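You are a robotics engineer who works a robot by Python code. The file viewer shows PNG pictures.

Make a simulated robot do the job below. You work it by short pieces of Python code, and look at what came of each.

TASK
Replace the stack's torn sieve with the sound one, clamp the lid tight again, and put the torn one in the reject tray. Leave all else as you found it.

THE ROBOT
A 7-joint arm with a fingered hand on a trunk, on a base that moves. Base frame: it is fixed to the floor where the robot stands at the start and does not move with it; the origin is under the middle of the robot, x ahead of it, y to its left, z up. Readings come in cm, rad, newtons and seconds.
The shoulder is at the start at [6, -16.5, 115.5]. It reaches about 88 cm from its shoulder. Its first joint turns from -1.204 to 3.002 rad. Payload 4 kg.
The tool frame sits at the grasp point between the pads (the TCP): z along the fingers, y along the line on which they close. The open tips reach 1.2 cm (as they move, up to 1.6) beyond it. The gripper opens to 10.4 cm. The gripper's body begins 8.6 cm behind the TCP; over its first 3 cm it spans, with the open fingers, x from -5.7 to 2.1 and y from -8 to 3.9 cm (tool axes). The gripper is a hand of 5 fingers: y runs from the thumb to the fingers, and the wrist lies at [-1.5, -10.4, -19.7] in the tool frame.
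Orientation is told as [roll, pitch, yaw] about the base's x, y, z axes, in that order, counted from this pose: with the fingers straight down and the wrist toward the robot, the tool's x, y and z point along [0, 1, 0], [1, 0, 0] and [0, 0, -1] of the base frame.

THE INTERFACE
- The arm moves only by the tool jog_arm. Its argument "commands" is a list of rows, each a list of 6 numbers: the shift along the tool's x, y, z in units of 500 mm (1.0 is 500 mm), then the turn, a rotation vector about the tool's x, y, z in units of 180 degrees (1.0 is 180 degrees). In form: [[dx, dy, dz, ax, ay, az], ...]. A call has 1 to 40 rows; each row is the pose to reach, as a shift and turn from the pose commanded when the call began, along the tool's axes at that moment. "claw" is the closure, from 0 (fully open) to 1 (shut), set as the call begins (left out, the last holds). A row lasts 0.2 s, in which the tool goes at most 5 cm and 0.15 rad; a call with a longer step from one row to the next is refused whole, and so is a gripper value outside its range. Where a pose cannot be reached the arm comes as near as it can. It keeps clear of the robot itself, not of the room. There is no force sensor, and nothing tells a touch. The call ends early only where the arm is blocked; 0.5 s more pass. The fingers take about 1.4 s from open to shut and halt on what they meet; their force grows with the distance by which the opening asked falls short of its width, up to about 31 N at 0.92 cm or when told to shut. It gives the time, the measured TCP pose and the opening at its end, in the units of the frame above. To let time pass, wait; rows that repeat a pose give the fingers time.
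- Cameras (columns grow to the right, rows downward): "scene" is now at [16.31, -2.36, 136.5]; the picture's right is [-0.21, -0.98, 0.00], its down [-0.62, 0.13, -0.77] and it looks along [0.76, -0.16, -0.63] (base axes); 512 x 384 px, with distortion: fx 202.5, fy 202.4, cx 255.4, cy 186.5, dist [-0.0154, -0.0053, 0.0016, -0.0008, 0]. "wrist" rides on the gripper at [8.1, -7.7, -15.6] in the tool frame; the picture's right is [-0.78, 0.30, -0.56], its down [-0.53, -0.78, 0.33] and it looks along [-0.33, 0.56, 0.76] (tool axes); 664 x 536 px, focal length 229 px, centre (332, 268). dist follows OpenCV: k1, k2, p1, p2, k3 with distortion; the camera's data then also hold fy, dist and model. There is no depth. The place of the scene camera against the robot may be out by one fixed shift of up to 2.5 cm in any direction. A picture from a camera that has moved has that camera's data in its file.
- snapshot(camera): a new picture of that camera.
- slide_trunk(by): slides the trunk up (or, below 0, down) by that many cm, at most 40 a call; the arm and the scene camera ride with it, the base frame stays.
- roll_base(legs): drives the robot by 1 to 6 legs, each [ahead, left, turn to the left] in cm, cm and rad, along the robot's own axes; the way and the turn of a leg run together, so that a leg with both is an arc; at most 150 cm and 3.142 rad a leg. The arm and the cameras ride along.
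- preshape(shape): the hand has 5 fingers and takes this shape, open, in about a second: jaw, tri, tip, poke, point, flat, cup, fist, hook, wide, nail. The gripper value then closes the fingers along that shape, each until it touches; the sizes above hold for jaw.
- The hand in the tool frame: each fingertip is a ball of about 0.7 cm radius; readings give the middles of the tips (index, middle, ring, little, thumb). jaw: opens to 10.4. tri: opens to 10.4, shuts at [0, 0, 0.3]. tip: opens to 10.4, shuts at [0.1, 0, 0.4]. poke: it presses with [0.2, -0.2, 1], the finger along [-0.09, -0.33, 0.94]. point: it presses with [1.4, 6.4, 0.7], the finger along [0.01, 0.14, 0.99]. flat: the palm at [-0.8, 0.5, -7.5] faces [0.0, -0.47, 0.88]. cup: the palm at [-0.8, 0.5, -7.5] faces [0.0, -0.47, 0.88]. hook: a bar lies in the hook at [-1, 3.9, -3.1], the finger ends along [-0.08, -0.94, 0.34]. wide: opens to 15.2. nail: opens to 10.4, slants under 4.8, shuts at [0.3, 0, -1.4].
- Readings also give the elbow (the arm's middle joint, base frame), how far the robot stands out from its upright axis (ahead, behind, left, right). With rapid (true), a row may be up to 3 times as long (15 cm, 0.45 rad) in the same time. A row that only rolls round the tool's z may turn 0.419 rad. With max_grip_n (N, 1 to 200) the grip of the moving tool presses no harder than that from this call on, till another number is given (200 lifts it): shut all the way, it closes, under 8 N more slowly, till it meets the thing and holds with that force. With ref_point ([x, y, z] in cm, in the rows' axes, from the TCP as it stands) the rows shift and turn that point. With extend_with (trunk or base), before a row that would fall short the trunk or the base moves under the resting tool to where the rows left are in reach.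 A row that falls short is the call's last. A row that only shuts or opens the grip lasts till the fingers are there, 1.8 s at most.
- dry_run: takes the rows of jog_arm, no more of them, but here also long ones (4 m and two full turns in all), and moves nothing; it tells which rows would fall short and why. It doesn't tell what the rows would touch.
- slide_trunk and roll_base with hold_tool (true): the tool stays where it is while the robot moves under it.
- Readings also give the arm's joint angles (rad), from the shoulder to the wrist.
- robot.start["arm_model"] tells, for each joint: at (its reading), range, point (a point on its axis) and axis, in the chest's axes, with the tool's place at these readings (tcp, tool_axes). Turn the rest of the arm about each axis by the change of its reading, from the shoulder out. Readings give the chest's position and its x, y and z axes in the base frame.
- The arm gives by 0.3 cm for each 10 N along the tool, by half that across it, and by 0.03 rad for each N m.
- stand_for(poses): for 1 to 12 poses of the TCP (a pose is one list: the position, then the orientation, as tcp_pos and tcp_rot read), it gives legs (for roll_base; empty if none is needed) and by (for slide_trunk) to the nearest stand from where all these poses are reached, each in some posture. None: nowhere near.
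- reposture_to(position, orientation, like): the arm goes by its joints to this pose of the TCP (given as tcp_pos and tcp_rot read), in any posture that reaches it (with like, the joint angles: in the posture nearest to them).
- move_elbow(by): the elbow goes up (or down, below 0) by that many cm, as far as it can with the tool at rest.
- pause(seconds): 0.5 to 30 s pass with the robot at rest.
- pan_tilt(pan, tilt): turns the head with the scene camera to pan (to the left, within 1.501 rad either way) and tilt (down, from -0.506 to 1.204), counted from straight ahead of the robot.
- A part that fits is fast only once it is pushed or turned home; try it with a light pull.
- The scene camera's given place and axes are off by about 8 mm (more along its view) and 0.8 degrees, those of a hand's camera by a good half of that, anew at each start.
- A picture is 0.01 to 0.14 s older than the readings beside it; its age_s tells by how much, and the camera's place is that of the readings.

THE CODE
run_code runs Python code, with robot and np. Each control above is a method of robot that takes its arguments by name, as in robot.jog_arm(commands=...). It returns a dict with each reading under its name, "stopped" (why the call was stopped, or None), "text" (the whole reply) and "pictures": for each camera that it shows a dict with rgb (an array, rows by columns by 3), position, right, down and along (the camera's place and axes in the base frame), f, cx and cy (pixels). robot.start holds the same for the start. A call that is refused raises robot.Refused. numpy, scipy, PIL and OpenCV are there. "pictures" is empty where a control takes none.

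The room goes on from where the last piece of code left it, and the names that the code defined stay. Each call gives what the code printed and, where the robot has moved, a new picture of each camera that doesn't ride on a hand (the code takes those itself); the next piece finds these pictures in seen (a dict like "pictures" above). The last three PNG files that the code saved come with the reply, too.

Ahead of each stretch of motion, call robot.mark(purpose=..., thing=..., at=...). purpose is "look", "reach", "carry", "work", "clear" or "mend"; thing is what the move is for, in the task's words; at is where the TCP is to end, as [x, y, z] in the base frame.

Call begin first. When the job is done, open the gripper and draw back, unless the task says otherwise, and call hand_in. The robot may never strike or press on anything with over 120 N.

Request:
begin()

```text
The code runs in /workdir/runs/start0.
clock: 0.0
tcp_pos: [25.86, 17.78, 104.68]
tcp_rot: [0.0, 0.001, -0.001]
grip_width: 10.38
shape: jaw
fingertips: [[0.55, 5.78, 0.27], [-1.11, 5.93, 0.35], [-2.81, 5.91, -0.03], [-4.28, 5.76, -1.92], [0.05, -5.96, 0.22]]
joint angles: [2.161, -0.185, -1.494, 2.142, 1.571, -1.674, 2.325]
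elbow: [33.36, -8.26, 134.11]
trunk travel left (down, up): [-65.0, 26.0]
robot x, y, heading: [-0.11, -0.13, -0.003]
stands out: [41.7, 24.0, 24.0, 24.0]
chest position: [0.19, 0.03, 115.6]
chest axes: [[1.0, 0.0, -0.0018], [0.0, 1.0, 0.0002], [0.0018, -0.0002, 1.0]]
head pan, tilt: [-0.208, 0.682]
at 0 s; pictures: scene
```

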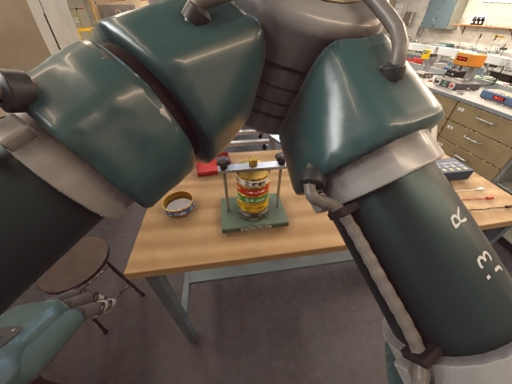

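```python
from PIL import Image
import cv2, json
print({k:v for k,v in robot.start.items() if k not in('pictures','text')})
s=robot.snapshot(camera='scene'); w=robot.snapshot(camera='wrist')
def info(p): return {k:(np.round(v,3).tolist() if not isinstance(v,str) else v) for k,v in p.items() if k!='rgb'}
ps=s['pictures']['scene']; pw=w['pictures']['wrist']
print(info(ps)); print(info(pw))
def crop(p,x0,y0,x1,y1,k,name):
    im=Image.fromarray(p['rgb'] if isinstance(p,dict) else p).crop((x0,y0,x1,y1)); im=im.resize((int((x1-x0)*k),int((y1-y0)*k)),Image.BICUBIC); im.save(name)
crop(ps,140,130,320,260,6,'a.png')
crop(pw,0,0,664,536,1.5,'b.png')
```

```text
{'stopped': None, 'clock': 0.0, 'tcp_pos': [25.86, 17.78, 104.68], 'tcp_rot': [0.0, 0.001, -0.001], 'grip_width': 10.38, 'shape': 'jaw', 'fingertips': [[0.55, 5.78, 0.27], [-1.11, 5.93, 0.35], [-2.81, 5.91, -0.03], [-4.28, 5.76, -1.92], [0.05, -5.96, 0.22]], 'joint angles': [2.161, -0.185, -1.494, 2.142, 1.571, -1.674, 2.325], 'elbow': [33.36, -8.26, 134.11], 'trunk travel left (down, up)': [-65.0, 26.0], 'robot x, y, heading': [-0.11, -0.13, -0.003], 'stands out': [41.7, 24.0, 24.0, 24.0], 'chest position': [0.19, 0.03, 115.6], 'chest axes': [[1.0, 0.0, -0.0018], [0.0, 1.0, 0.0002], [0.0018, -0.0002, 1.0]], 'head pan, tilt': [-0.208, 0.682], 'arm_model': {'at': [2.16124, -0.1857, -1.49365, 2.14152, 1.57132, -1.67429, 2.32513], 'range': [[-1.15192, 2.96706], [-0.40143, 2.56563], [-2.56563, 2.56563], [0.03491, 2.51327], [-2.86234, 2.86234], [-2.00713, 2.00713], [-3.00197, 3.00197]], 'point': [[5.8, -9.48, 0.0], [5.8, -16.48, 0.0], [14.11, -14.6, 5.6], [33.13, -8.24, 18.57], [28.09, 0.55, 16.09], [14.92, 16.32, 8.93], [18.25, 16.32, 4.54]], 'axis': [[0.0, -1.0, 0.0002], [0.5581, -0.0001, -0.8298], [0.8155, 0.1847, 0.5485],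 [-0.5447, -0.0756, 0.8352], [-0.6052, 0.7248, -0.3291], [0.5809, 0.6848, 0.4401], [0.604, -0.0001, -0.797]], 'slides': [False, False, False, False, False, False, False], 'tcp': [25.42, 17.82, -10.77], 'tool_axes': [[0.0001, 1.0, 0.0], [1.0, -0.0001, 0.0027], [0.0027, 0.0, -1.0]]}}
{'position': [16.31, -2.36, 136.5], 'right': [-0.206, -0.978, 0.0], 'down': [-0.619, 0.13, -0.775], 'along': [0.758, -0.16, -0.632], 'f': 202.5, 'cx': 255.4, 'cy': 186.5, 'fy': 202.4, 'dist': [-0.015, -0.005, 0.002, -0.001, 0.0], 'model': 'radial', 'age_s': 0.027}
{'position': [18.12, 25.95, 120.22], 'right': [0.296, -0.777, 0.556], 'down': [-0.778, -0.534, -0.332], 'along': [0.555, -0.334, -0.762], 'f': 229.4, 'cx': 332.0, 'cy': 268.0, 'age_s': 0.033}
at 0 s; pictures: a.png, b.png
```

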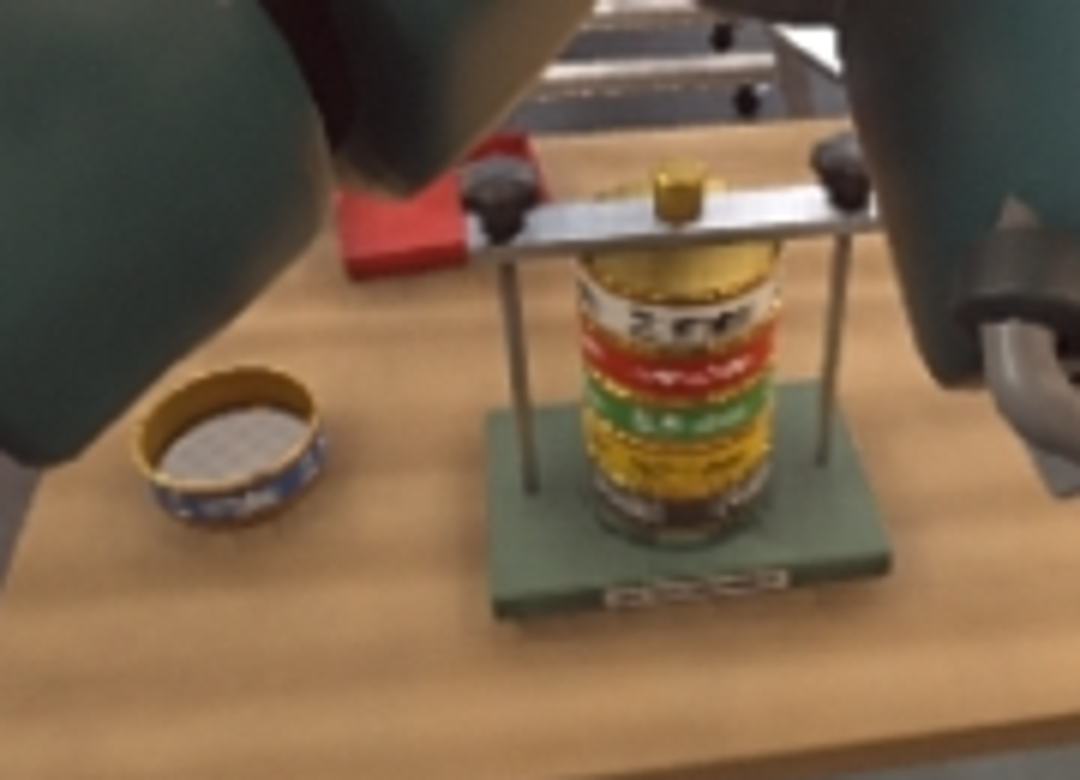

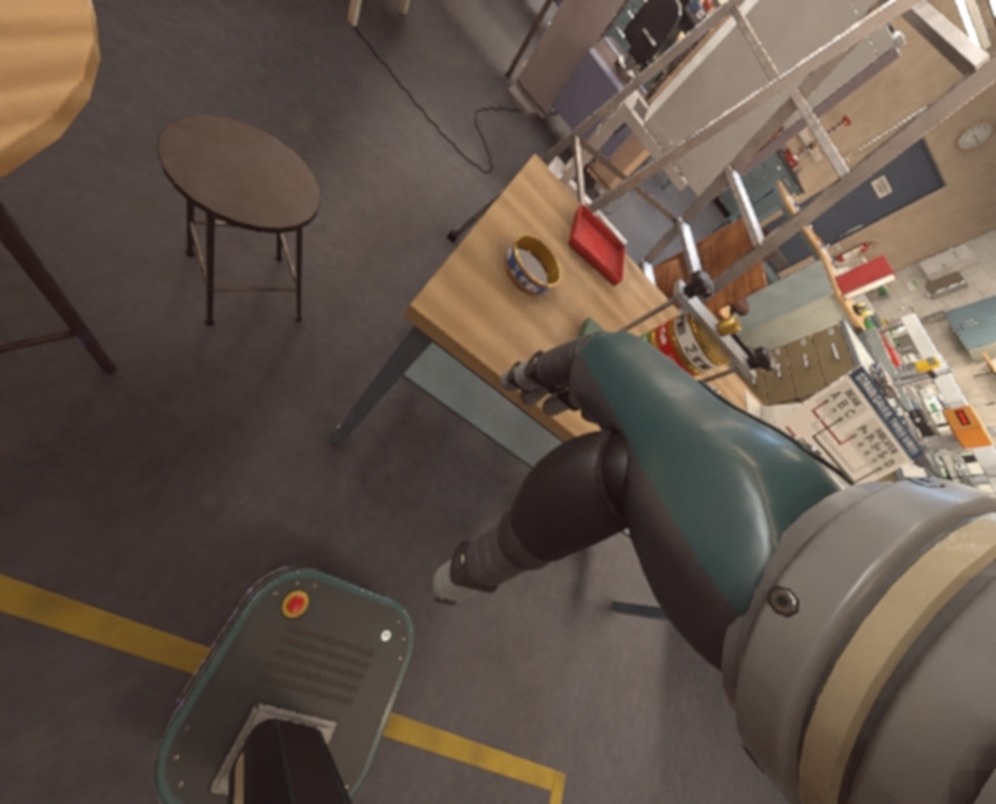

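```python
crop(pw,320,120,540,300,5,'a.png')
im=Image.fromarray(pw['rgb']).crop((480,220,640,340)).resize((960,720),Image.BICUBIC).rotate(55,expand=True); im.save('b.png')
crop(ps,0,0,512,384,2.2,'c.png')
```

```text
at 0 s; pictures: a.png, b.png, c.png
```

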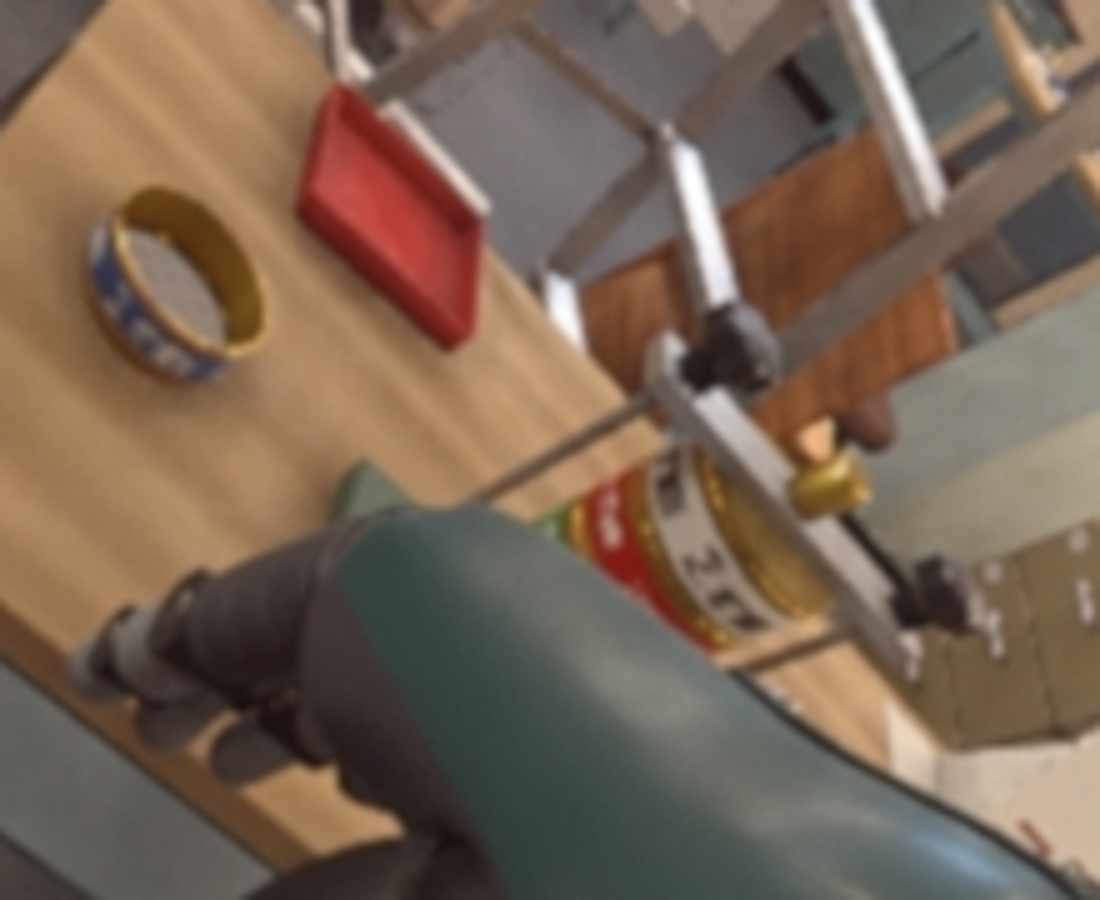

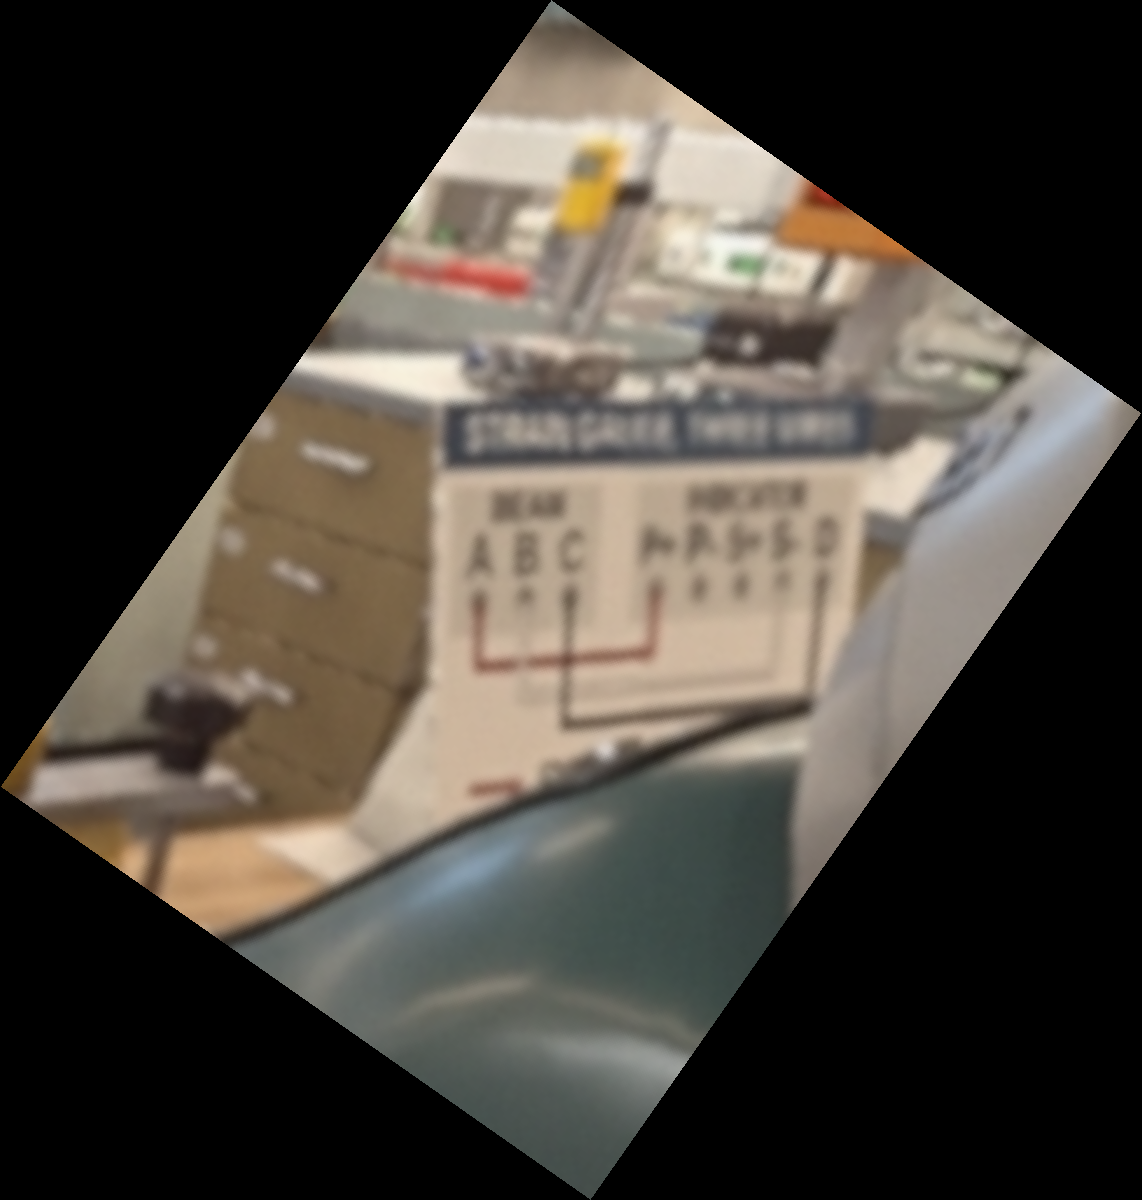

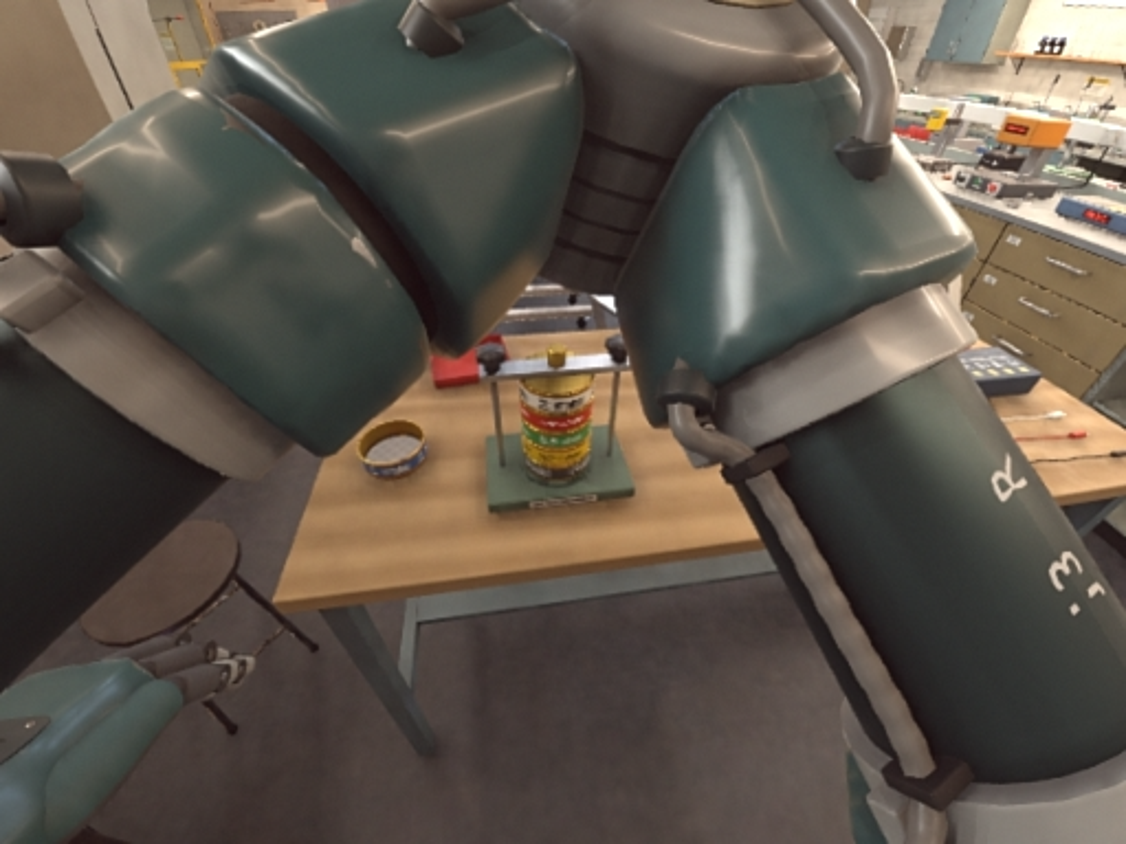

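```python
from scipy.spatial.transform import Rotation as Rot
def K(p): return np.array([[p['f'],0,p['cx']],[0,p.get('fy',p['f']),p['cy']],[0,0,1.]])
def Rc(p): return np.array([p['right'],p['down'],p['along']],float).T
def ray(p,u,v):
    d=np.array(p.get('dist',[0,0,0,0,0]),float)
    x=cv2.undistortPoints(np.array([[[u,v]]],float),K(p),d)[0,0]
    r=Rc(p)@np.array([x[0],x[1],1.]); return np.array(p['position'],float), r/np.linalg.norm(r)
def proj(p,X):
    X=np.atleast_2d(np.array(X,float)); Y=(X-np.array(p['position']))@Rc(p)
    d=np.array(p.get('dist',[0,0,0,0,0]),float)
    return cv2.projectPoints(Y,np.zeros(3),np.zeros(3),K(p),d)[0][:,0,:]
def tri(*obs):
    A=np.zeros((3,3));b=np.zeros(3);rs=[]
    for p,u,v in obs:
        o,r=ray(p,u,v);M=np.eye(3)-np.outer(r,r);A+=M;b+=M@o;rs.append((o,M))
    X=np.linalg.solve(A,b); return np.round(X,2),[round(float(np.linalg.norm(M@(X-o))),2) for o,M in rs]
def onz(p,u,v,z):
    o,r=ray(p,u,v); return o+r*(z-o[2])/r[2]
S=lambda x,y:(ps,140+x/6-.5,130+y/6-.5)
W=lambda x,y:(pw,320+x/5-.5,120+y/5-.5)
print('Lknob',tri(S(500,180),W(748,343)))
print('Rknob',tri(S(842,158),W(950,595)))
print('brass',tri(S(680,172),W(856,478)))
print('spare rim',tri(S(228,430),W(190,270)))
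print('tray FL',tri(S(345,262),W(305,205)))
print('base BL',tri(S(487,412),W(367,462)))
print('table FL',tri((ps,275/2.2,601/2.2),(pw,411/1.5,306/1.5)))
ps0,pw0=ps,pw
```

```text
Lknob (array([ 67.12,  -3.7 , 105.28]), [0.44, 0.44])
Rknob (array([ 66.  , -20.55, 105.02]), [0.5, 0.5])
brass (array([ 66.54, -12.38, 105.05]), [0.37, 0.37])
spare rim (array([73.57, 13.89, 86.27]), [0.41, 0.41])
tray FL (array([92.58,  7.5 , 83.98]), [0.79, 0.79])
base BL (array([73.53, -1.35, 84.84]), [0.44, 0.44])
table FL (array([50.21, 26.56, 83.48]), [0.36, 0.36])
at 0 s; pictures: none, as the robot has not moved
```

```python
AM=robot.start['arm_model']
q0=np.array(AM['at']); P0=np.array(AM['point']); A0=np.array(AM['axis']); A0/=np.linalg.norm(A0,axis=1)[:,None]
RNG=np.array(AM['range'])
T0=np.array(AM['tcp']); RT0=np.array(AM['tool_axes']).T
RD=np.array([[0,1,0],[1,0,0],[0,0,-1.]]).T
def Rtool(rpy): return Rot.from_euler('xyz',rpy).as_matrix()@RD
def rpy_of(R): return Rot.from_matrix(R@RD.T).as_euler('xyz')
def fk(q):
    R=np.eye(3);t=np.zeros(3);pts=[]
    for i in range(7):
        pts.append(R@P0[i]+t)
        Ri=Rot.from_rotvec(A0[i]*(q[i]-q0[i])).as_matrix()
        ti=P0[i]-Ri@P0[i]
        t=R@ti+t;R=R@Ri
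    return R@T0+t,R@RT0,np.array(pts)
from scipy.optimize import least_squares
def ik(pos,R,chest,seed,w=0.05,elb=None):
    def f(q):
        p,Rq,pts=fk(q)
        r=[p+chest-pos,20*Rot.from_matrix(Rq@R.T).as_rotvec(),w*(q-seed)]
        if elb is not None: r.append([0.02*(pts[3][2]+chest[2]-elb)])
        return np.concatenate(r)
    s=least_squares(f,np.clip(seed,RNG[:,0]+1e-3,RNG[:,1]-1e-3),bounds=(RNG[:,0],RNG[:,1]))
    p,Rq,pts=fk(s.x)
    return s.x,np.linalg.norm(s.fun[:6]),pts+chest
np.set_printoptions(precision=2,suppress=True,linewidth=160)
rng=np.random.default_rng(0)
for chest in ([18,0,115.6],[18,0,128],[18,0,138]):
  chest=np.array(chest,float);print('chest',chest)
  for yaw in (-1.2,-0.6,0,0.6,1.2,1.8,2.4):
    best=None
    for k in range(6):
        sd=np.array([0.8,0.6,-0.5,1.5,0,0,0])+ (rng.normal(size=7)*0.8 if k else 0)
        q,e,pts=ik(np.array([67,-3.7,104.5]),Rtool([0,0,yaw]),chest,sd)
        m=np.min(np.minimum(q-RNG[:,0],RNG[:,1]-q))
        if e<0.1 and (best is None or m>best[0]): best=(m,q,pts[3])
    print(yaw,best)
print(robot.stand_for(poses=[[67,-3.7,104.5,0,0,0],[66,-20.5,104.5,0,0,0],[73.6,13.9,85,0,0,0],[98,2,87,0,0,0]]))
```

```text
chest [ 18.    0.  115.6]
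-1.2 (np.float64(4.440892098500626e-16), array([ 1.94,  0.33, -1.74,  1.78,  1.56, -2.01,  2.54]), array([ 54.51, -25.59, 127.15]))
-0.6 (np.float64(4.440892098500626e-16), array([ 1.69,  0.49, -1.43,  2.  ,  1.16, -2.01,  1.96]), array([ 54.49, -30.64, 119.75]))
0 (np.float64(0.3899461174555685), array([ 1.94,  0.69, -1.7 ,  2.12,  1.23, -1.43,  1.48]), array([ 49.59, -36.47, 125.35]))
0.6 (np.float64(0.4331745833818732), array([ 1.6 ,  0.82, -1.32,  2.08, -1.82,  1.29, -2.45]), array([ 48.33, -40.07, 116.85]))
1.2 (np.float64(0.44403079189652384), array([ 1.15,  0.64, -0.74,  1.9 ,  1.48, -1.56, -0.12]), array([ 50.11, -35.64, 105.58]))
1.8 (np.float64(0.7553825401167844), array([ 1.78,  0.73, -1.62,  1.64, -0.89,  1.25,  2.2 ]), array([ 49.9 , -37.62, 121.2 ]))
2.4 (np.float64(0.4024289333075044), array([ 1.79,  0.54, -1.66,  1.4 , -0.75,  1.6 ,  1.63]), array([ 53.23, -32.39, 121.94]))
chest [ 18.   0. 128.]
-1.2 (np.float64(0.09110483379528334), array([ 1.69,  0.32, -1.82,  1.8 ,  1.34, -1.92,  2.65]), array([ 56.52, -25.3 , 131.39]))
-0.6 (np.float64(0.4244579158025501), array([ 1.98,  0.35, -2.14,  2.03,  1.22, -1.43,  2.3 ]), array([ 53.96, -26.68, 140.07]))
0 (np.float64(0.3594133262476986), array([ 1.74,  0.66, -1.89,  2.15,  0.9 , -1.31,  1.65]), array([ 51.5 , -35.82, 132.28]))
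0.6 (np.float64(0.40318463270776306), array([ 1.17,  0.82, -1.23,  2.11,  0.98, -1.22,  0.67]), array([ 46.82, -39.96, 119.15]))
1.2 (np.float64(0.5894804776448652), array([ 1.03,  0.77, -1.  ,  1.92,  1.39, -1.23, -0.21]), array([ 46.31, -38.89, 115.72]))
1.8 (np.float64(0.8431026909828379), array([ 1.48,  0.74, -1.56,  1.67, -1.11,  1.13,  2.14]), array([ 50.13, -37.96, 125.76]))
2.4 (np.float64(0.5917492889939333), array([ 1.63,  0.55, -1.77,  1.43, -0.84,  1.42,  1.5 ]), array([ 53.82, -32.51, 129.31]))
chest [ 18.   0. 138.]
-1.2 (np.float64(0.22158861893194937), array([ 1.53,  0.28, -1.94,  1.72, -1.95,  1.79, -0.44]), array([ 56.96, -23.95, 135.95]))
-0.6 (np.float64(0.30611071460570805), array([ 1.39,  0.46, -1.81,  1.95, -2.38,  1.7 , -0.98]), array([ 54.5 , -29.97, 132.1 ]))
0 (np.float64(0.40445203001433994), array([ 0.66,  0.55, -0.98,  2.07,  0.31, -1.6 ,  1.06]), array([ 43.05, -32.82, 115.16]))
0.6 (np.float64(0.4894659198875244), array([ 0.61,  0.65, -0.84,  2.02,  0.67, -1.28,  0.39]), array([ 40.93, -35.76, 115.77]))
1.2 (np.float64(0.6713304835281335), array([ 0.79,  0.72, -0.97,  1.84,  1.24, -1.11, -0.33]), array([ 43.5 , -37.75, 120.14]))
1.8 (np.float64(0.8938685229908636), array([ 1.18,  0.7 , -1.42,  1.59,  1.83, -1.11, -1.08]), array([ 49.15, -36.86, 127.92]))
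2.4 (np.float64(0.37678793260243637), array([ 1.08,  0.48, -1.19,  1.34, -1.37,  1.63,  1.54]), array([ 51.49, -30.64, 124.12]))
{'stopped': None, 'text': 'legs: [[30.0, 7.5, 0.0]]\nby: -10.0', 'legs': [[30.0, 7.5, 0.0]], 'by': -10.0, 'pictures': {}}
at 0 s; pictures: scene
```

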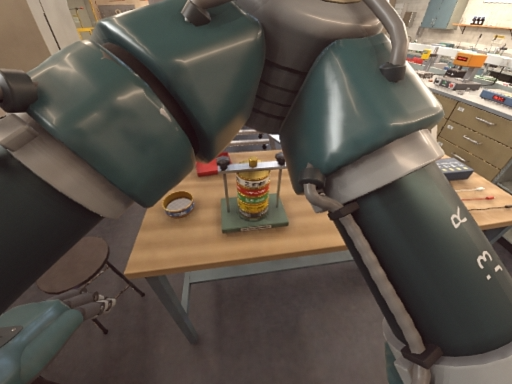

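```python
def show(r):
    print({k:r[k] for k in ('stopped','clock','tcp_pos','tcp_rot','grip_width','joint angles','elbow','chest position','robot x, y, heading') if k in r})
robot.mark(purpose='reach',thing='clamp knob',at=[45.9,22.8,116.7])
r=robot.slide_trunk(by=12); show(r)
r=robot.roll_base(legs=[[20,5,0]]); show(r)
r=robot.pan_tilt(pan=-0.2,tilt=0.9); show(r)
ps1=robot.snapshot(camera='scene')['pictures']['scene']; pw1=robot.snapshot(camera='wrist')['pictures']['wrist']
print(info(ps1));print(info(pw1))
crop(ps1,100,100,400,300,4,'a.png')
crop(pw1,0,0,664,536,1.6,'b.png')
```

```text
{'stopped': None, 'clock': 2.0, 'tcp_pos': [25.79, 17.82, 116.66], 'tcp_rot': [0.0, 0.003, -0.001], 'grip_width': 10.38, 'joint angles': [2.161, -0.185, -1.487, 2.138, 1.576, -1.679, 2.321], 'elbow': [33.56, -8.55, 145.92], 'chest position': [0.2, -0.02, 127.27], 'robot x, y, heading': [-0.11, -0.13, -0.003]}
{'stopped': None, 'clock': 4.5, 'tcp_pos': [45.72, 22.87, 116.75], 'tcp_rot': [0.0, 0.003, -0.001], 'grip_width': 10.38, 'joint angles': [2.161, -0.185, -1.487, 2.138, 1.576, -1.679, 2.321], 'elbow': [53.59, -2.92, 146.0], 'chest position': [20.32, 5.15, 127.23], 'robot x, y, heading': [19.91, 5.37, 0.002]}
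{'stopped': None, 'clock': 5.7, 'tcp_pos': [45.76, 22.85, 116.75], 'tcp_rot': [0.0, 0.003, -0.001], 'grip_width': 10.38, 'joint angles': [2.161, -0.185, -1.487, 2.138, 1.576, -1.679, 2.321], 'elbow': [53.59, -2.92, 146.0], 'chest position': [20.34, 5.13, 127.23], 'robot x, y, heading': [19.93, 5.37, 0.002]}
{'position': [34.88, 3.09, 145.95], 'right': [-0.2, -0.98, 0.0], 'down': [-0.769, 0.157, -0.62], 'along': [0.607, -0.124, -0.785], 'f': 202.5, 'cx': 255.4, 'cy': 186.5, 'fy': 202.4, 'dist': [-0.015, -0.005, 0.002, -0.001, 0.0], 'model': 'radial', 'age_s': 0.042}
{'position': [38.27, 31.12, 132.2], 'right': [0.299, -0.776, 0.555], 'down': [-0.777, -0.536, -0.331], 'along': [0.554, -0.333, -0.763], 'f': 229.4, 'cx': 332.0, 'cy': 268.0, 'age_s': 0.048}
at 6 s; pictures: scene, a.png, b.png
```

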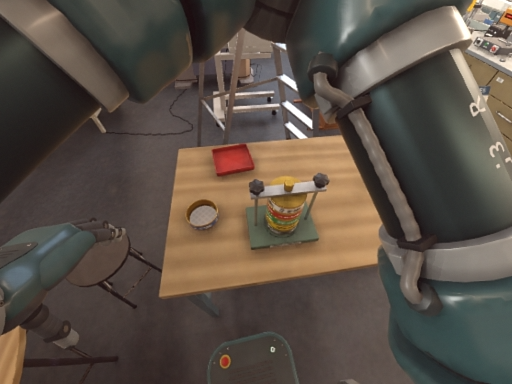

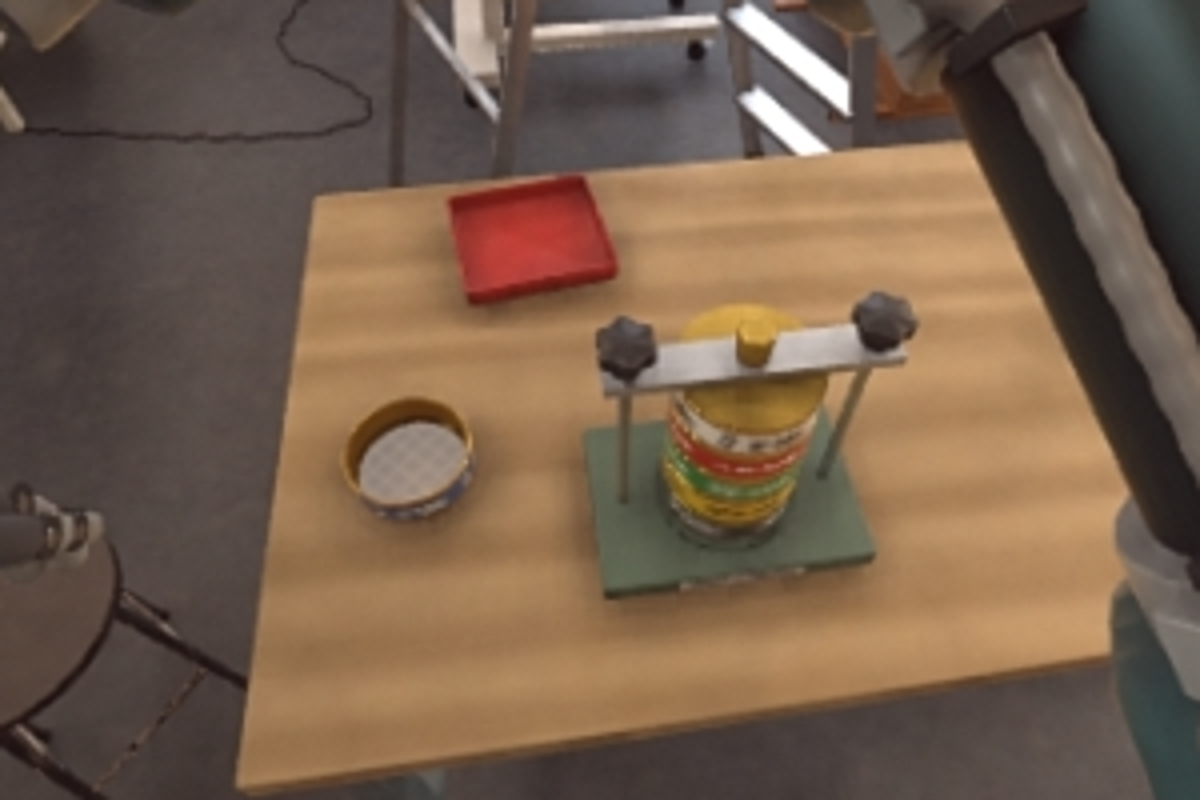

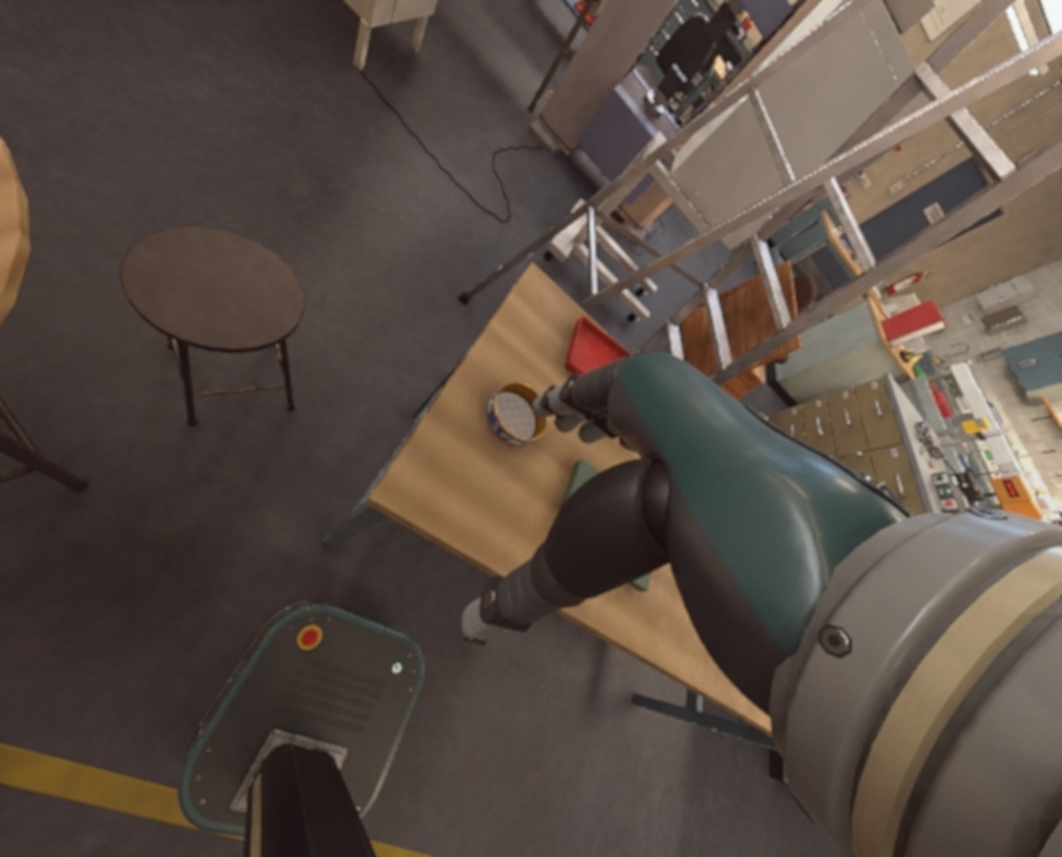

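```python
crop(ps1,240,165,340,255,11,'a.png')
S1=lambda x,y:(ps1,100+x/4-.5,100+y/4-.5)
print('Lknob',tri(S(500,180),W(748,343),S1(626,342)), tri(S(500,180),S1(626,342)))
print('Rknob',tri(S(842,158),W(950,595),S1(886,317)))
print('brass',tri(S(680,172),W(856,478),S1(757,332)))
print('spare rim',tri(S(228,430),W(190,270),S1(408,452),(pw1,518/1.6,412/1.6)))
print('tray FL',tri(S(345,262),W(305,205),S1(470,296),(pw1,566/1.6,364/1.6)))
print('base BL',tri(S(487,412),W(367,462),S1(585,431),(pw1,581/1.6,462/1.6)))
print('base FL',tri(S(493,603),S1(606,590)),'FR',tri(S(890,557),S1(874,552)))
print('table FL',tri((ps,275/2.2,601/2.2),(pw,411/1.5,306/1.5),S1(237,786),(pw1,368/1.6,498/1.6)))
print('table BL',tri((pw,535/1.5,154/1.5),S1(314,198),(pw1,532/1.6,263/1.6)))
print('postL',tri(S(531,490),S1(624,500)),'postR',tri(S(822,463),S1(822,474)))
```

```text
Lknob (array([ 66.85,  -3.62, 105.36]), [0.48, 0.4, 0.1]) (array([ 65.85,  -3.45, 106.5 ]), [0.05, 0.05])
Rknob (array([ 65.78, -20.66, 105.1 ]), [0.63, 0.44, 0.39])
brass (array([ 66.17, -12.21, 105.16]), [0.44, 0.32, 0.14])
spare rim (array([73.55, 13.97, 86.12]), [0.52, 0.34, 0.18, 0.48])
tray FL (array([92.59,  7.52, 83.75]), [0.96, 0.64, 0.25, 0.6])
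base BL (array([73.41, -1.31, 84.8 ]), [0.53, 0.35, 0.21, 0.41])
base FL (array([58.86, -0.4 , 84.98]), [0.03, 0.03]) FR (array([ 57.7 , -22.14,  84.76]), [0.02, 0.02])
table FL (array([50.77, 26.95, 82.95]), [0.18, 0.65, 0.36, 0.16])
table BL (array([112.49,  23.59,  82.41]), [0.43, 0.68, 0.33])
postL (array([65.6 , -3.21, 86.1 ]), [0.03, 0.03]) postR (array([ 65.08, -20.36,  85.23]), [0.01, 0.01])
at 6 s; pictures: a.png
```

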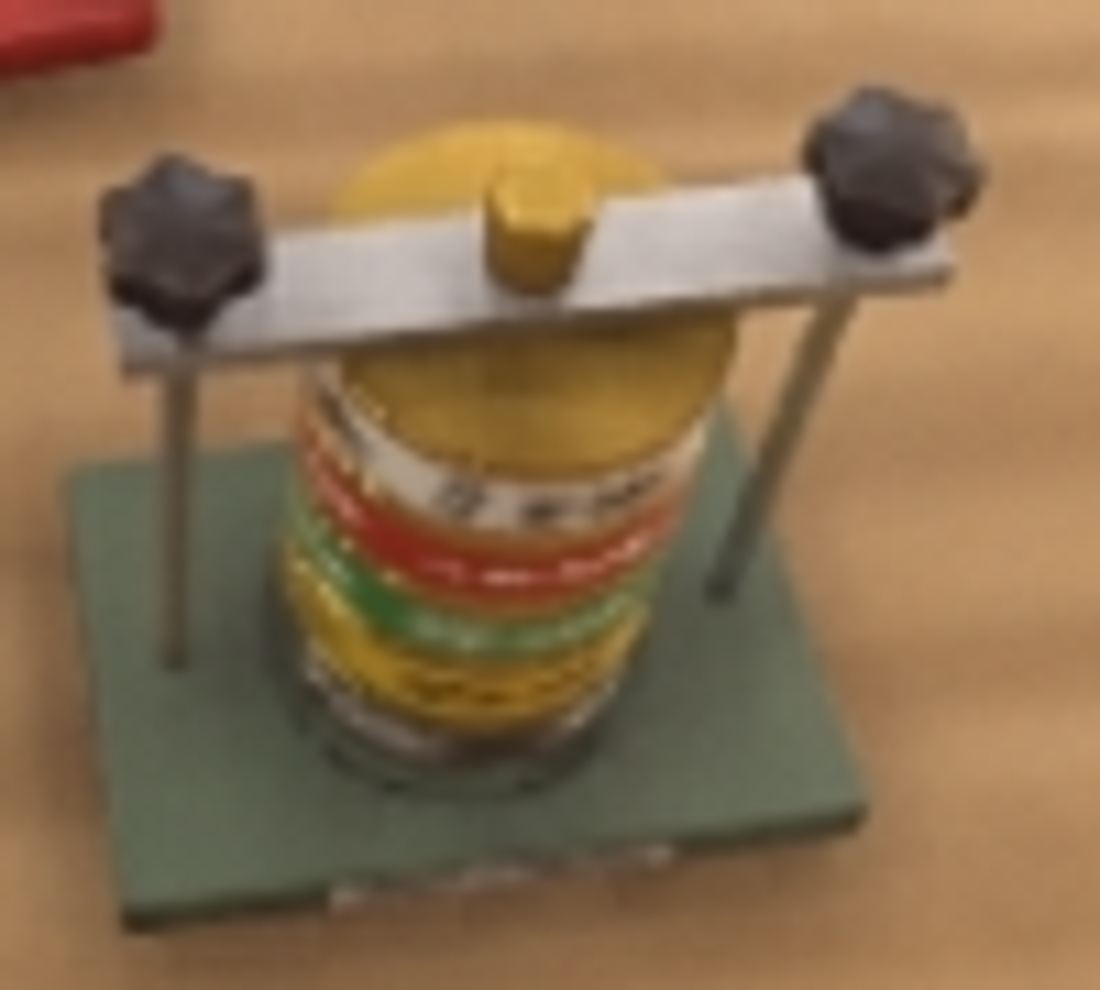

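```python
chest=np.array(r['chest position'])
for kp in ([66.5,-3.6,104.5],[65.8,-20.6,104.5]):
    sd=np.array([1.3,0.5,-1.5,2.0,0.9,-1.6,2.0])
    for yaw in np.arange(-0.9,2.9,0.4):
        q,e,pts=ik(np.array(kp),Rtool([0,0,yaw]),chest,sd,elb=120); sd=q
        print(round(yaw,1),q,round(e,2),pts[3],pts[5])
```

```text
-0.9 [ 1.52  0.58 -1.62  2.11  1.05 -2.01  2.34] 0.0 [ 55.68 -28.22 125.74] [ 58.83   3.65 124.23]
-0.5 [ 1.3   0.69 -1.38  2.23  0.79 -1.94  1.85] 0.0 [ 52.7  -31.47 120.22] [ 56.61   0.09 124.23]
-0.1 [ 1.25  0.83 -1.33  2.29  0.76 -1.66  1.45] 0.0 [ 49.41 -35.15 120.04] [ 55.96  -4.05 124.23]
0.3 [ 1.19  0.95 -1.26  2.28  0.87 -1.35  1.01] 0.0 [ 46.1  -37.99 120.04] [ 56.96  -8.12 124.23]
0.7 [ 1.15  1.02 -1.19  2.2   1.13 -1.13  0.47] 0.0 [ 44.17 -39.33 120.04] [ 59.48 -11.47 124.23]
1.1 [ 1.15  1.01 -1.16  2.07  1.47 -1.07 -0.11] 0.0 [ 44.32 -39.22 119.98] [ 63.1  -13.59 124.23]
1.5 [ 1.18  0.95 -1.17  1.91  1.76 -1.18 -0.64] 0.0 [ 46.18 -37.9  119.95] [ 67.26 -14.12 124.23]
1.9 [ 1.23  0.85 -1.2   1.75  1.93 -1.39 -1.06] 0.0 [ 48.94 -35.58 119.96] [ 71.3  -13.   124.23]
2.3 [ 1.27  0.73 -1.23  1.61  1.99 -1.63 -1.4 ] 0.0 [ 51.8  -32.54 119.99] [ 74.58 -10.39 124.23]
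2.7 [ 1.3   0.61 -1.25  1.51  1.98 -1.85 -1.71] 0.0 [ 54.19 -29.26 120.01] [ 76.58  -6.71 124.23]
-0.9 [ 1.11  1.09 -1.15  2.25  0.79 -1.93  1.84] 0.0 [ 41.91 -40.72 120.28] [ 58.13 -13.35 124.23]
-0.5 [ 0.92  1.22 -0.96  2.31  0.77 -1.64  1.44] 0.0 [ 37.35 -42.73 120.19] [ 55.91 -16.91 124.23]
-0.1 [ 0.63  1.32 -0.65  2.29  0.88 -1.33  0.99] 0.0 [ 33.16 -43.94 120.3 ] [ 55.26 -21.05 124.23]
0.3 [ 0.37  1.35 -0.37  2.21  1.14 -1.12  0.46] 0.0 [ 30.92 -44.32 120.19] [ 56.26 -25.12 124.23]
0.7 [ 0.39  1.33 -0.36  2.08  1.48 -1.07 -0.13] 0.0 [ 31.19 -44.24 119.97] [ 58.78 -28.47 124.23]
1.1 [ 0.61  1.29 -0.55  1.92  1.76 -1.19 -0.66] 0.0 [ 33.51 -43.75 119.78] [ 62.4  -30.59 124.23]
1.5 [ 0.86  1.22 -0.78  1.76  1.93 -1.4  -1.07] 0.0 [ 37.02 -42.75 119.77] [ 66.56 -31.12 124.23]
1.9 [ 1.03  1.11 -0.94  1.63  1.99 -1.64 -1.41] 0.0 [ 40.86 -41.16 119.86] [ 70.6  -30.   124.23]
2.3 [ 1.14  1.01 -1.04  1.53  1.98 -1.86 -1.71] 0.0 [ 44.37 -39.17 119.95] [ 73.88 -27.39 124.23]
2.7 [ 1.27  0.93 -1.22  1.49  1.96 -2.01 -2.03] 0.0 [ 47.11 -37.58 121.56] [ 75.88 -23.71 124.23]
at 6 s; pictures: none, as the robot has not moved
```

```python
class St: pass
st=St()
def setcmd(pos,R): st.p=np.array(pos,float); st.R=np.array(R)
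def cam(name='wrist'): return robot.snapshot(camera=name)['pictures'][name]
def rows_for(wps,step=4.0,astep=0.13,roll=0.3):
    rows=[];p=st.p.copy();R=st.R.copy()
    for w in wps:
        p1=np.array(w[0],float);R1=w[1] if w[1] is not None else R
        stp=w[2] if len(w)>2 else step
        rv=Rot.from_matrix(R.T@R1).as_rotvec();d=np.linalg.norm(p1-p)
        pure=d<1e-6 and np.linalg.norm(rv[:2])<1e-6
        n=max(1,int(np.ceil(max(d/stp,np.linalg.norm(rv)/(roll if pure else astep))-1e-9)))
        for i in range(1,n+1):
            pi=p+(p1-p)*i/n;Ri=R@Rot.from_rotvec(rv*i/n).as_matrix()
            rows.append(list(st.R.T@(pi-st.p)/50)+list(Rot.from_matrix(st.R.T@Ri).as_rotvec()/np.pi))
        p,R=p1,R1
    return [[float(x) for x in r_] for r_ in rows],p,R
def go(wps,claw=None,step=4.0,astep=0.13,roll=0.3,quiet=False,**kw):
    rows,p,R=rows_for(wps,step,astep,roll)
    a=dict(commands=rows,**kw)
    if claw is not None: a['claw']=float(claw)
    r=robot.jog_arm(**a); st.r=r
    if r['stopped']:
        print('STOPPED',r['stopped']); print(r['text']); setcmd(r['tcp_pos'],Rtool(r['tcp_rot']))
    else: setcmd(p,R)
    if not quiet: print('t',r['clock'],'tcp',r['tcp_pos'],r['tcp_rot'],'err',np.array(r['tcp_pos'])-p,'w',r['grip_width'],'q',r['joint angles'],'elb',r['elbow'])
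    return r
def Y(yaw): return Rtool([0,0,yaw])
hp=[66.5,-3.6,112.5]
robot.mark(purpose='reach',thing='left clamp knob',at=hp)
r=robot.preshape(shape='tri'); print(r['fingertips'])
q,e,pts=ik(np.array(hp),Y(-0.4),chest,np.array([1.3,0.69,-1.38,2.23,0.79,-1.9,1.8]),elb=122);print(q,e,pts[3])
r=robot.reposture_to(position=hp,orientation=[0,0,-0.4],like=[float(x) for x in q]); show(r); setcmd(hp,Y(-0.4))
pw2=cam(); ps2=cam('scene'); r2=r
crop(pw2,0,0,664,536,1.6,'a.png')
```

```text
[[0.77, 5.79, 0.3], [-0.88, 5.85, 0.42], [-2.54, -0.73, -5.22], [-3.59, -0.9, -5.63], [0.05, -5.96, 0.22]]
[ 1.41  0.69 -1.22  2.24  0.96 -2.01  1.7 ] 0.001510803046356115 [ 53.26 -31.61 123.48]
{'stopped': None, 'clock': 9.7, 'tcp_pos': [66.49, -3.51, 112.5], 'tcp_rot': [0.0, 0.002, -0.394], 'grip_width': 10.22, 'joint angles': [1.548, 0.712, -1.358, 2.246, 1.04, -1.923, 1.766], 'elbow': [53.09, -32.25, 126.93], 'chest position': [20.38, 4.8, 127.13], 'robot x, y, heading': [19.92, 5.37, 0.002]}
at 10 s; pictures: scene, a.png
```

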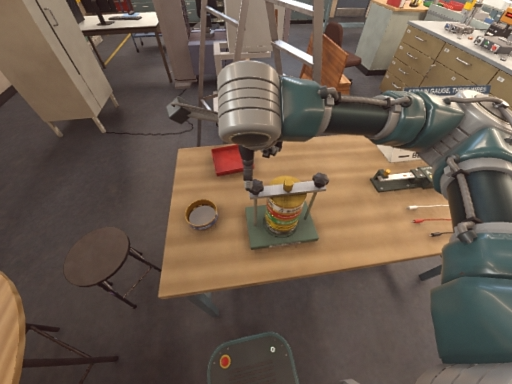

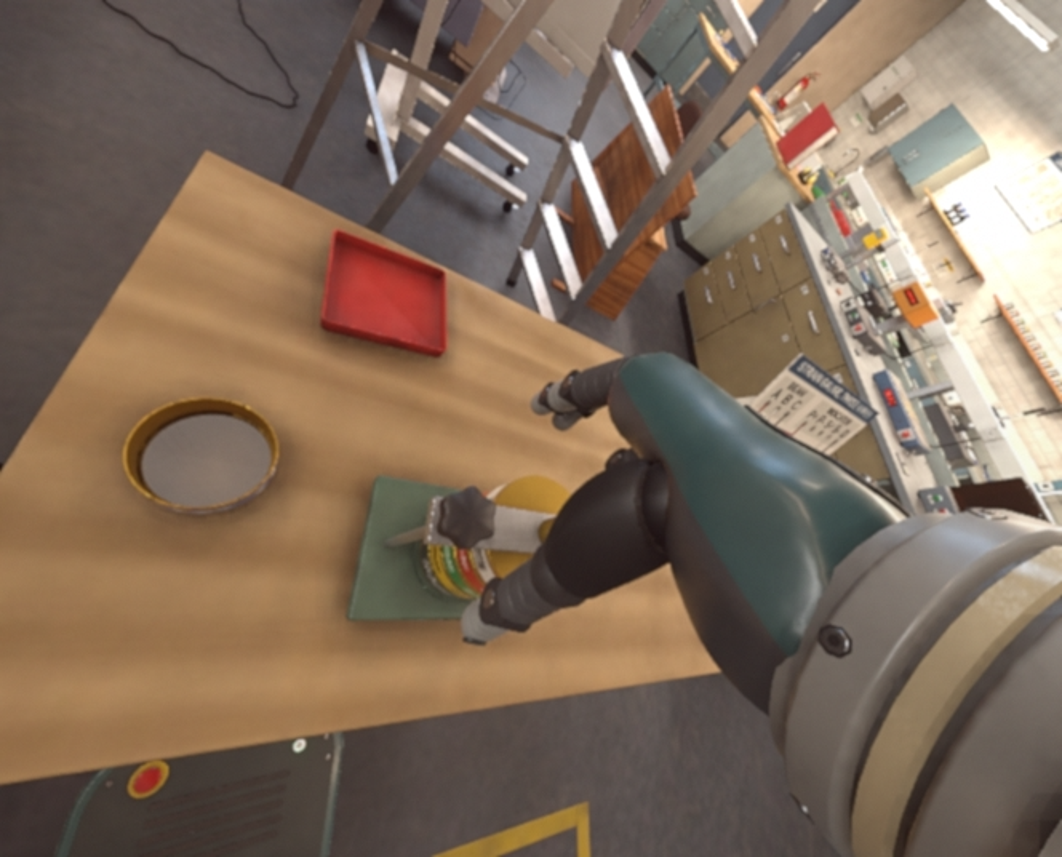

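```python
crop(pw2,230,280,360,410,8,'a.png')
crop(ps2,225,140,345,260,8,'b.png')
crop(pw2,60,230,200,340,8,'c.png')
print(info(pw2)); print(r2['fingertips'])
def tipsW(r):
    return np.array(r['tcp_pos'])+np.array(r['fingertips'])@Rtool(r['tcp_rot']).T
print(proj(pw2,tipsW(r2))); print(proj(ps2,tipsW(r2)))
```

```text
{'position': [62.54, 6.92, 128.11], 'right': [-0.025, -0.83, 0.558], 'down': [-0.924, -0.194, -0.33], 'along': [0.382, -0.523, -0.762], 'f': 229.4, 'cx': 332.0, 'cy': 268.0, 'age_s': 0.033}
[[0.77, 5.79, 0.3], [-0.88, 5.85, 0.42], [-2.53, -0.82, -5.49], [-3.54, -0.77, -6.05], [0.03, -5.96, 0.23]]
[[340.28 254.52]
 [352.46 263.74]
 [402.59 324.15]
 [419.83 329.17]
 [302.03 387.95]]
[[256.46 149.89]
 [263.08 150.95]
 [266.42 151.7 ]
 [271.57 150.08]
 [249.43 186.87]]
at 10 s; pictures: a.png, b.png, c.png
```

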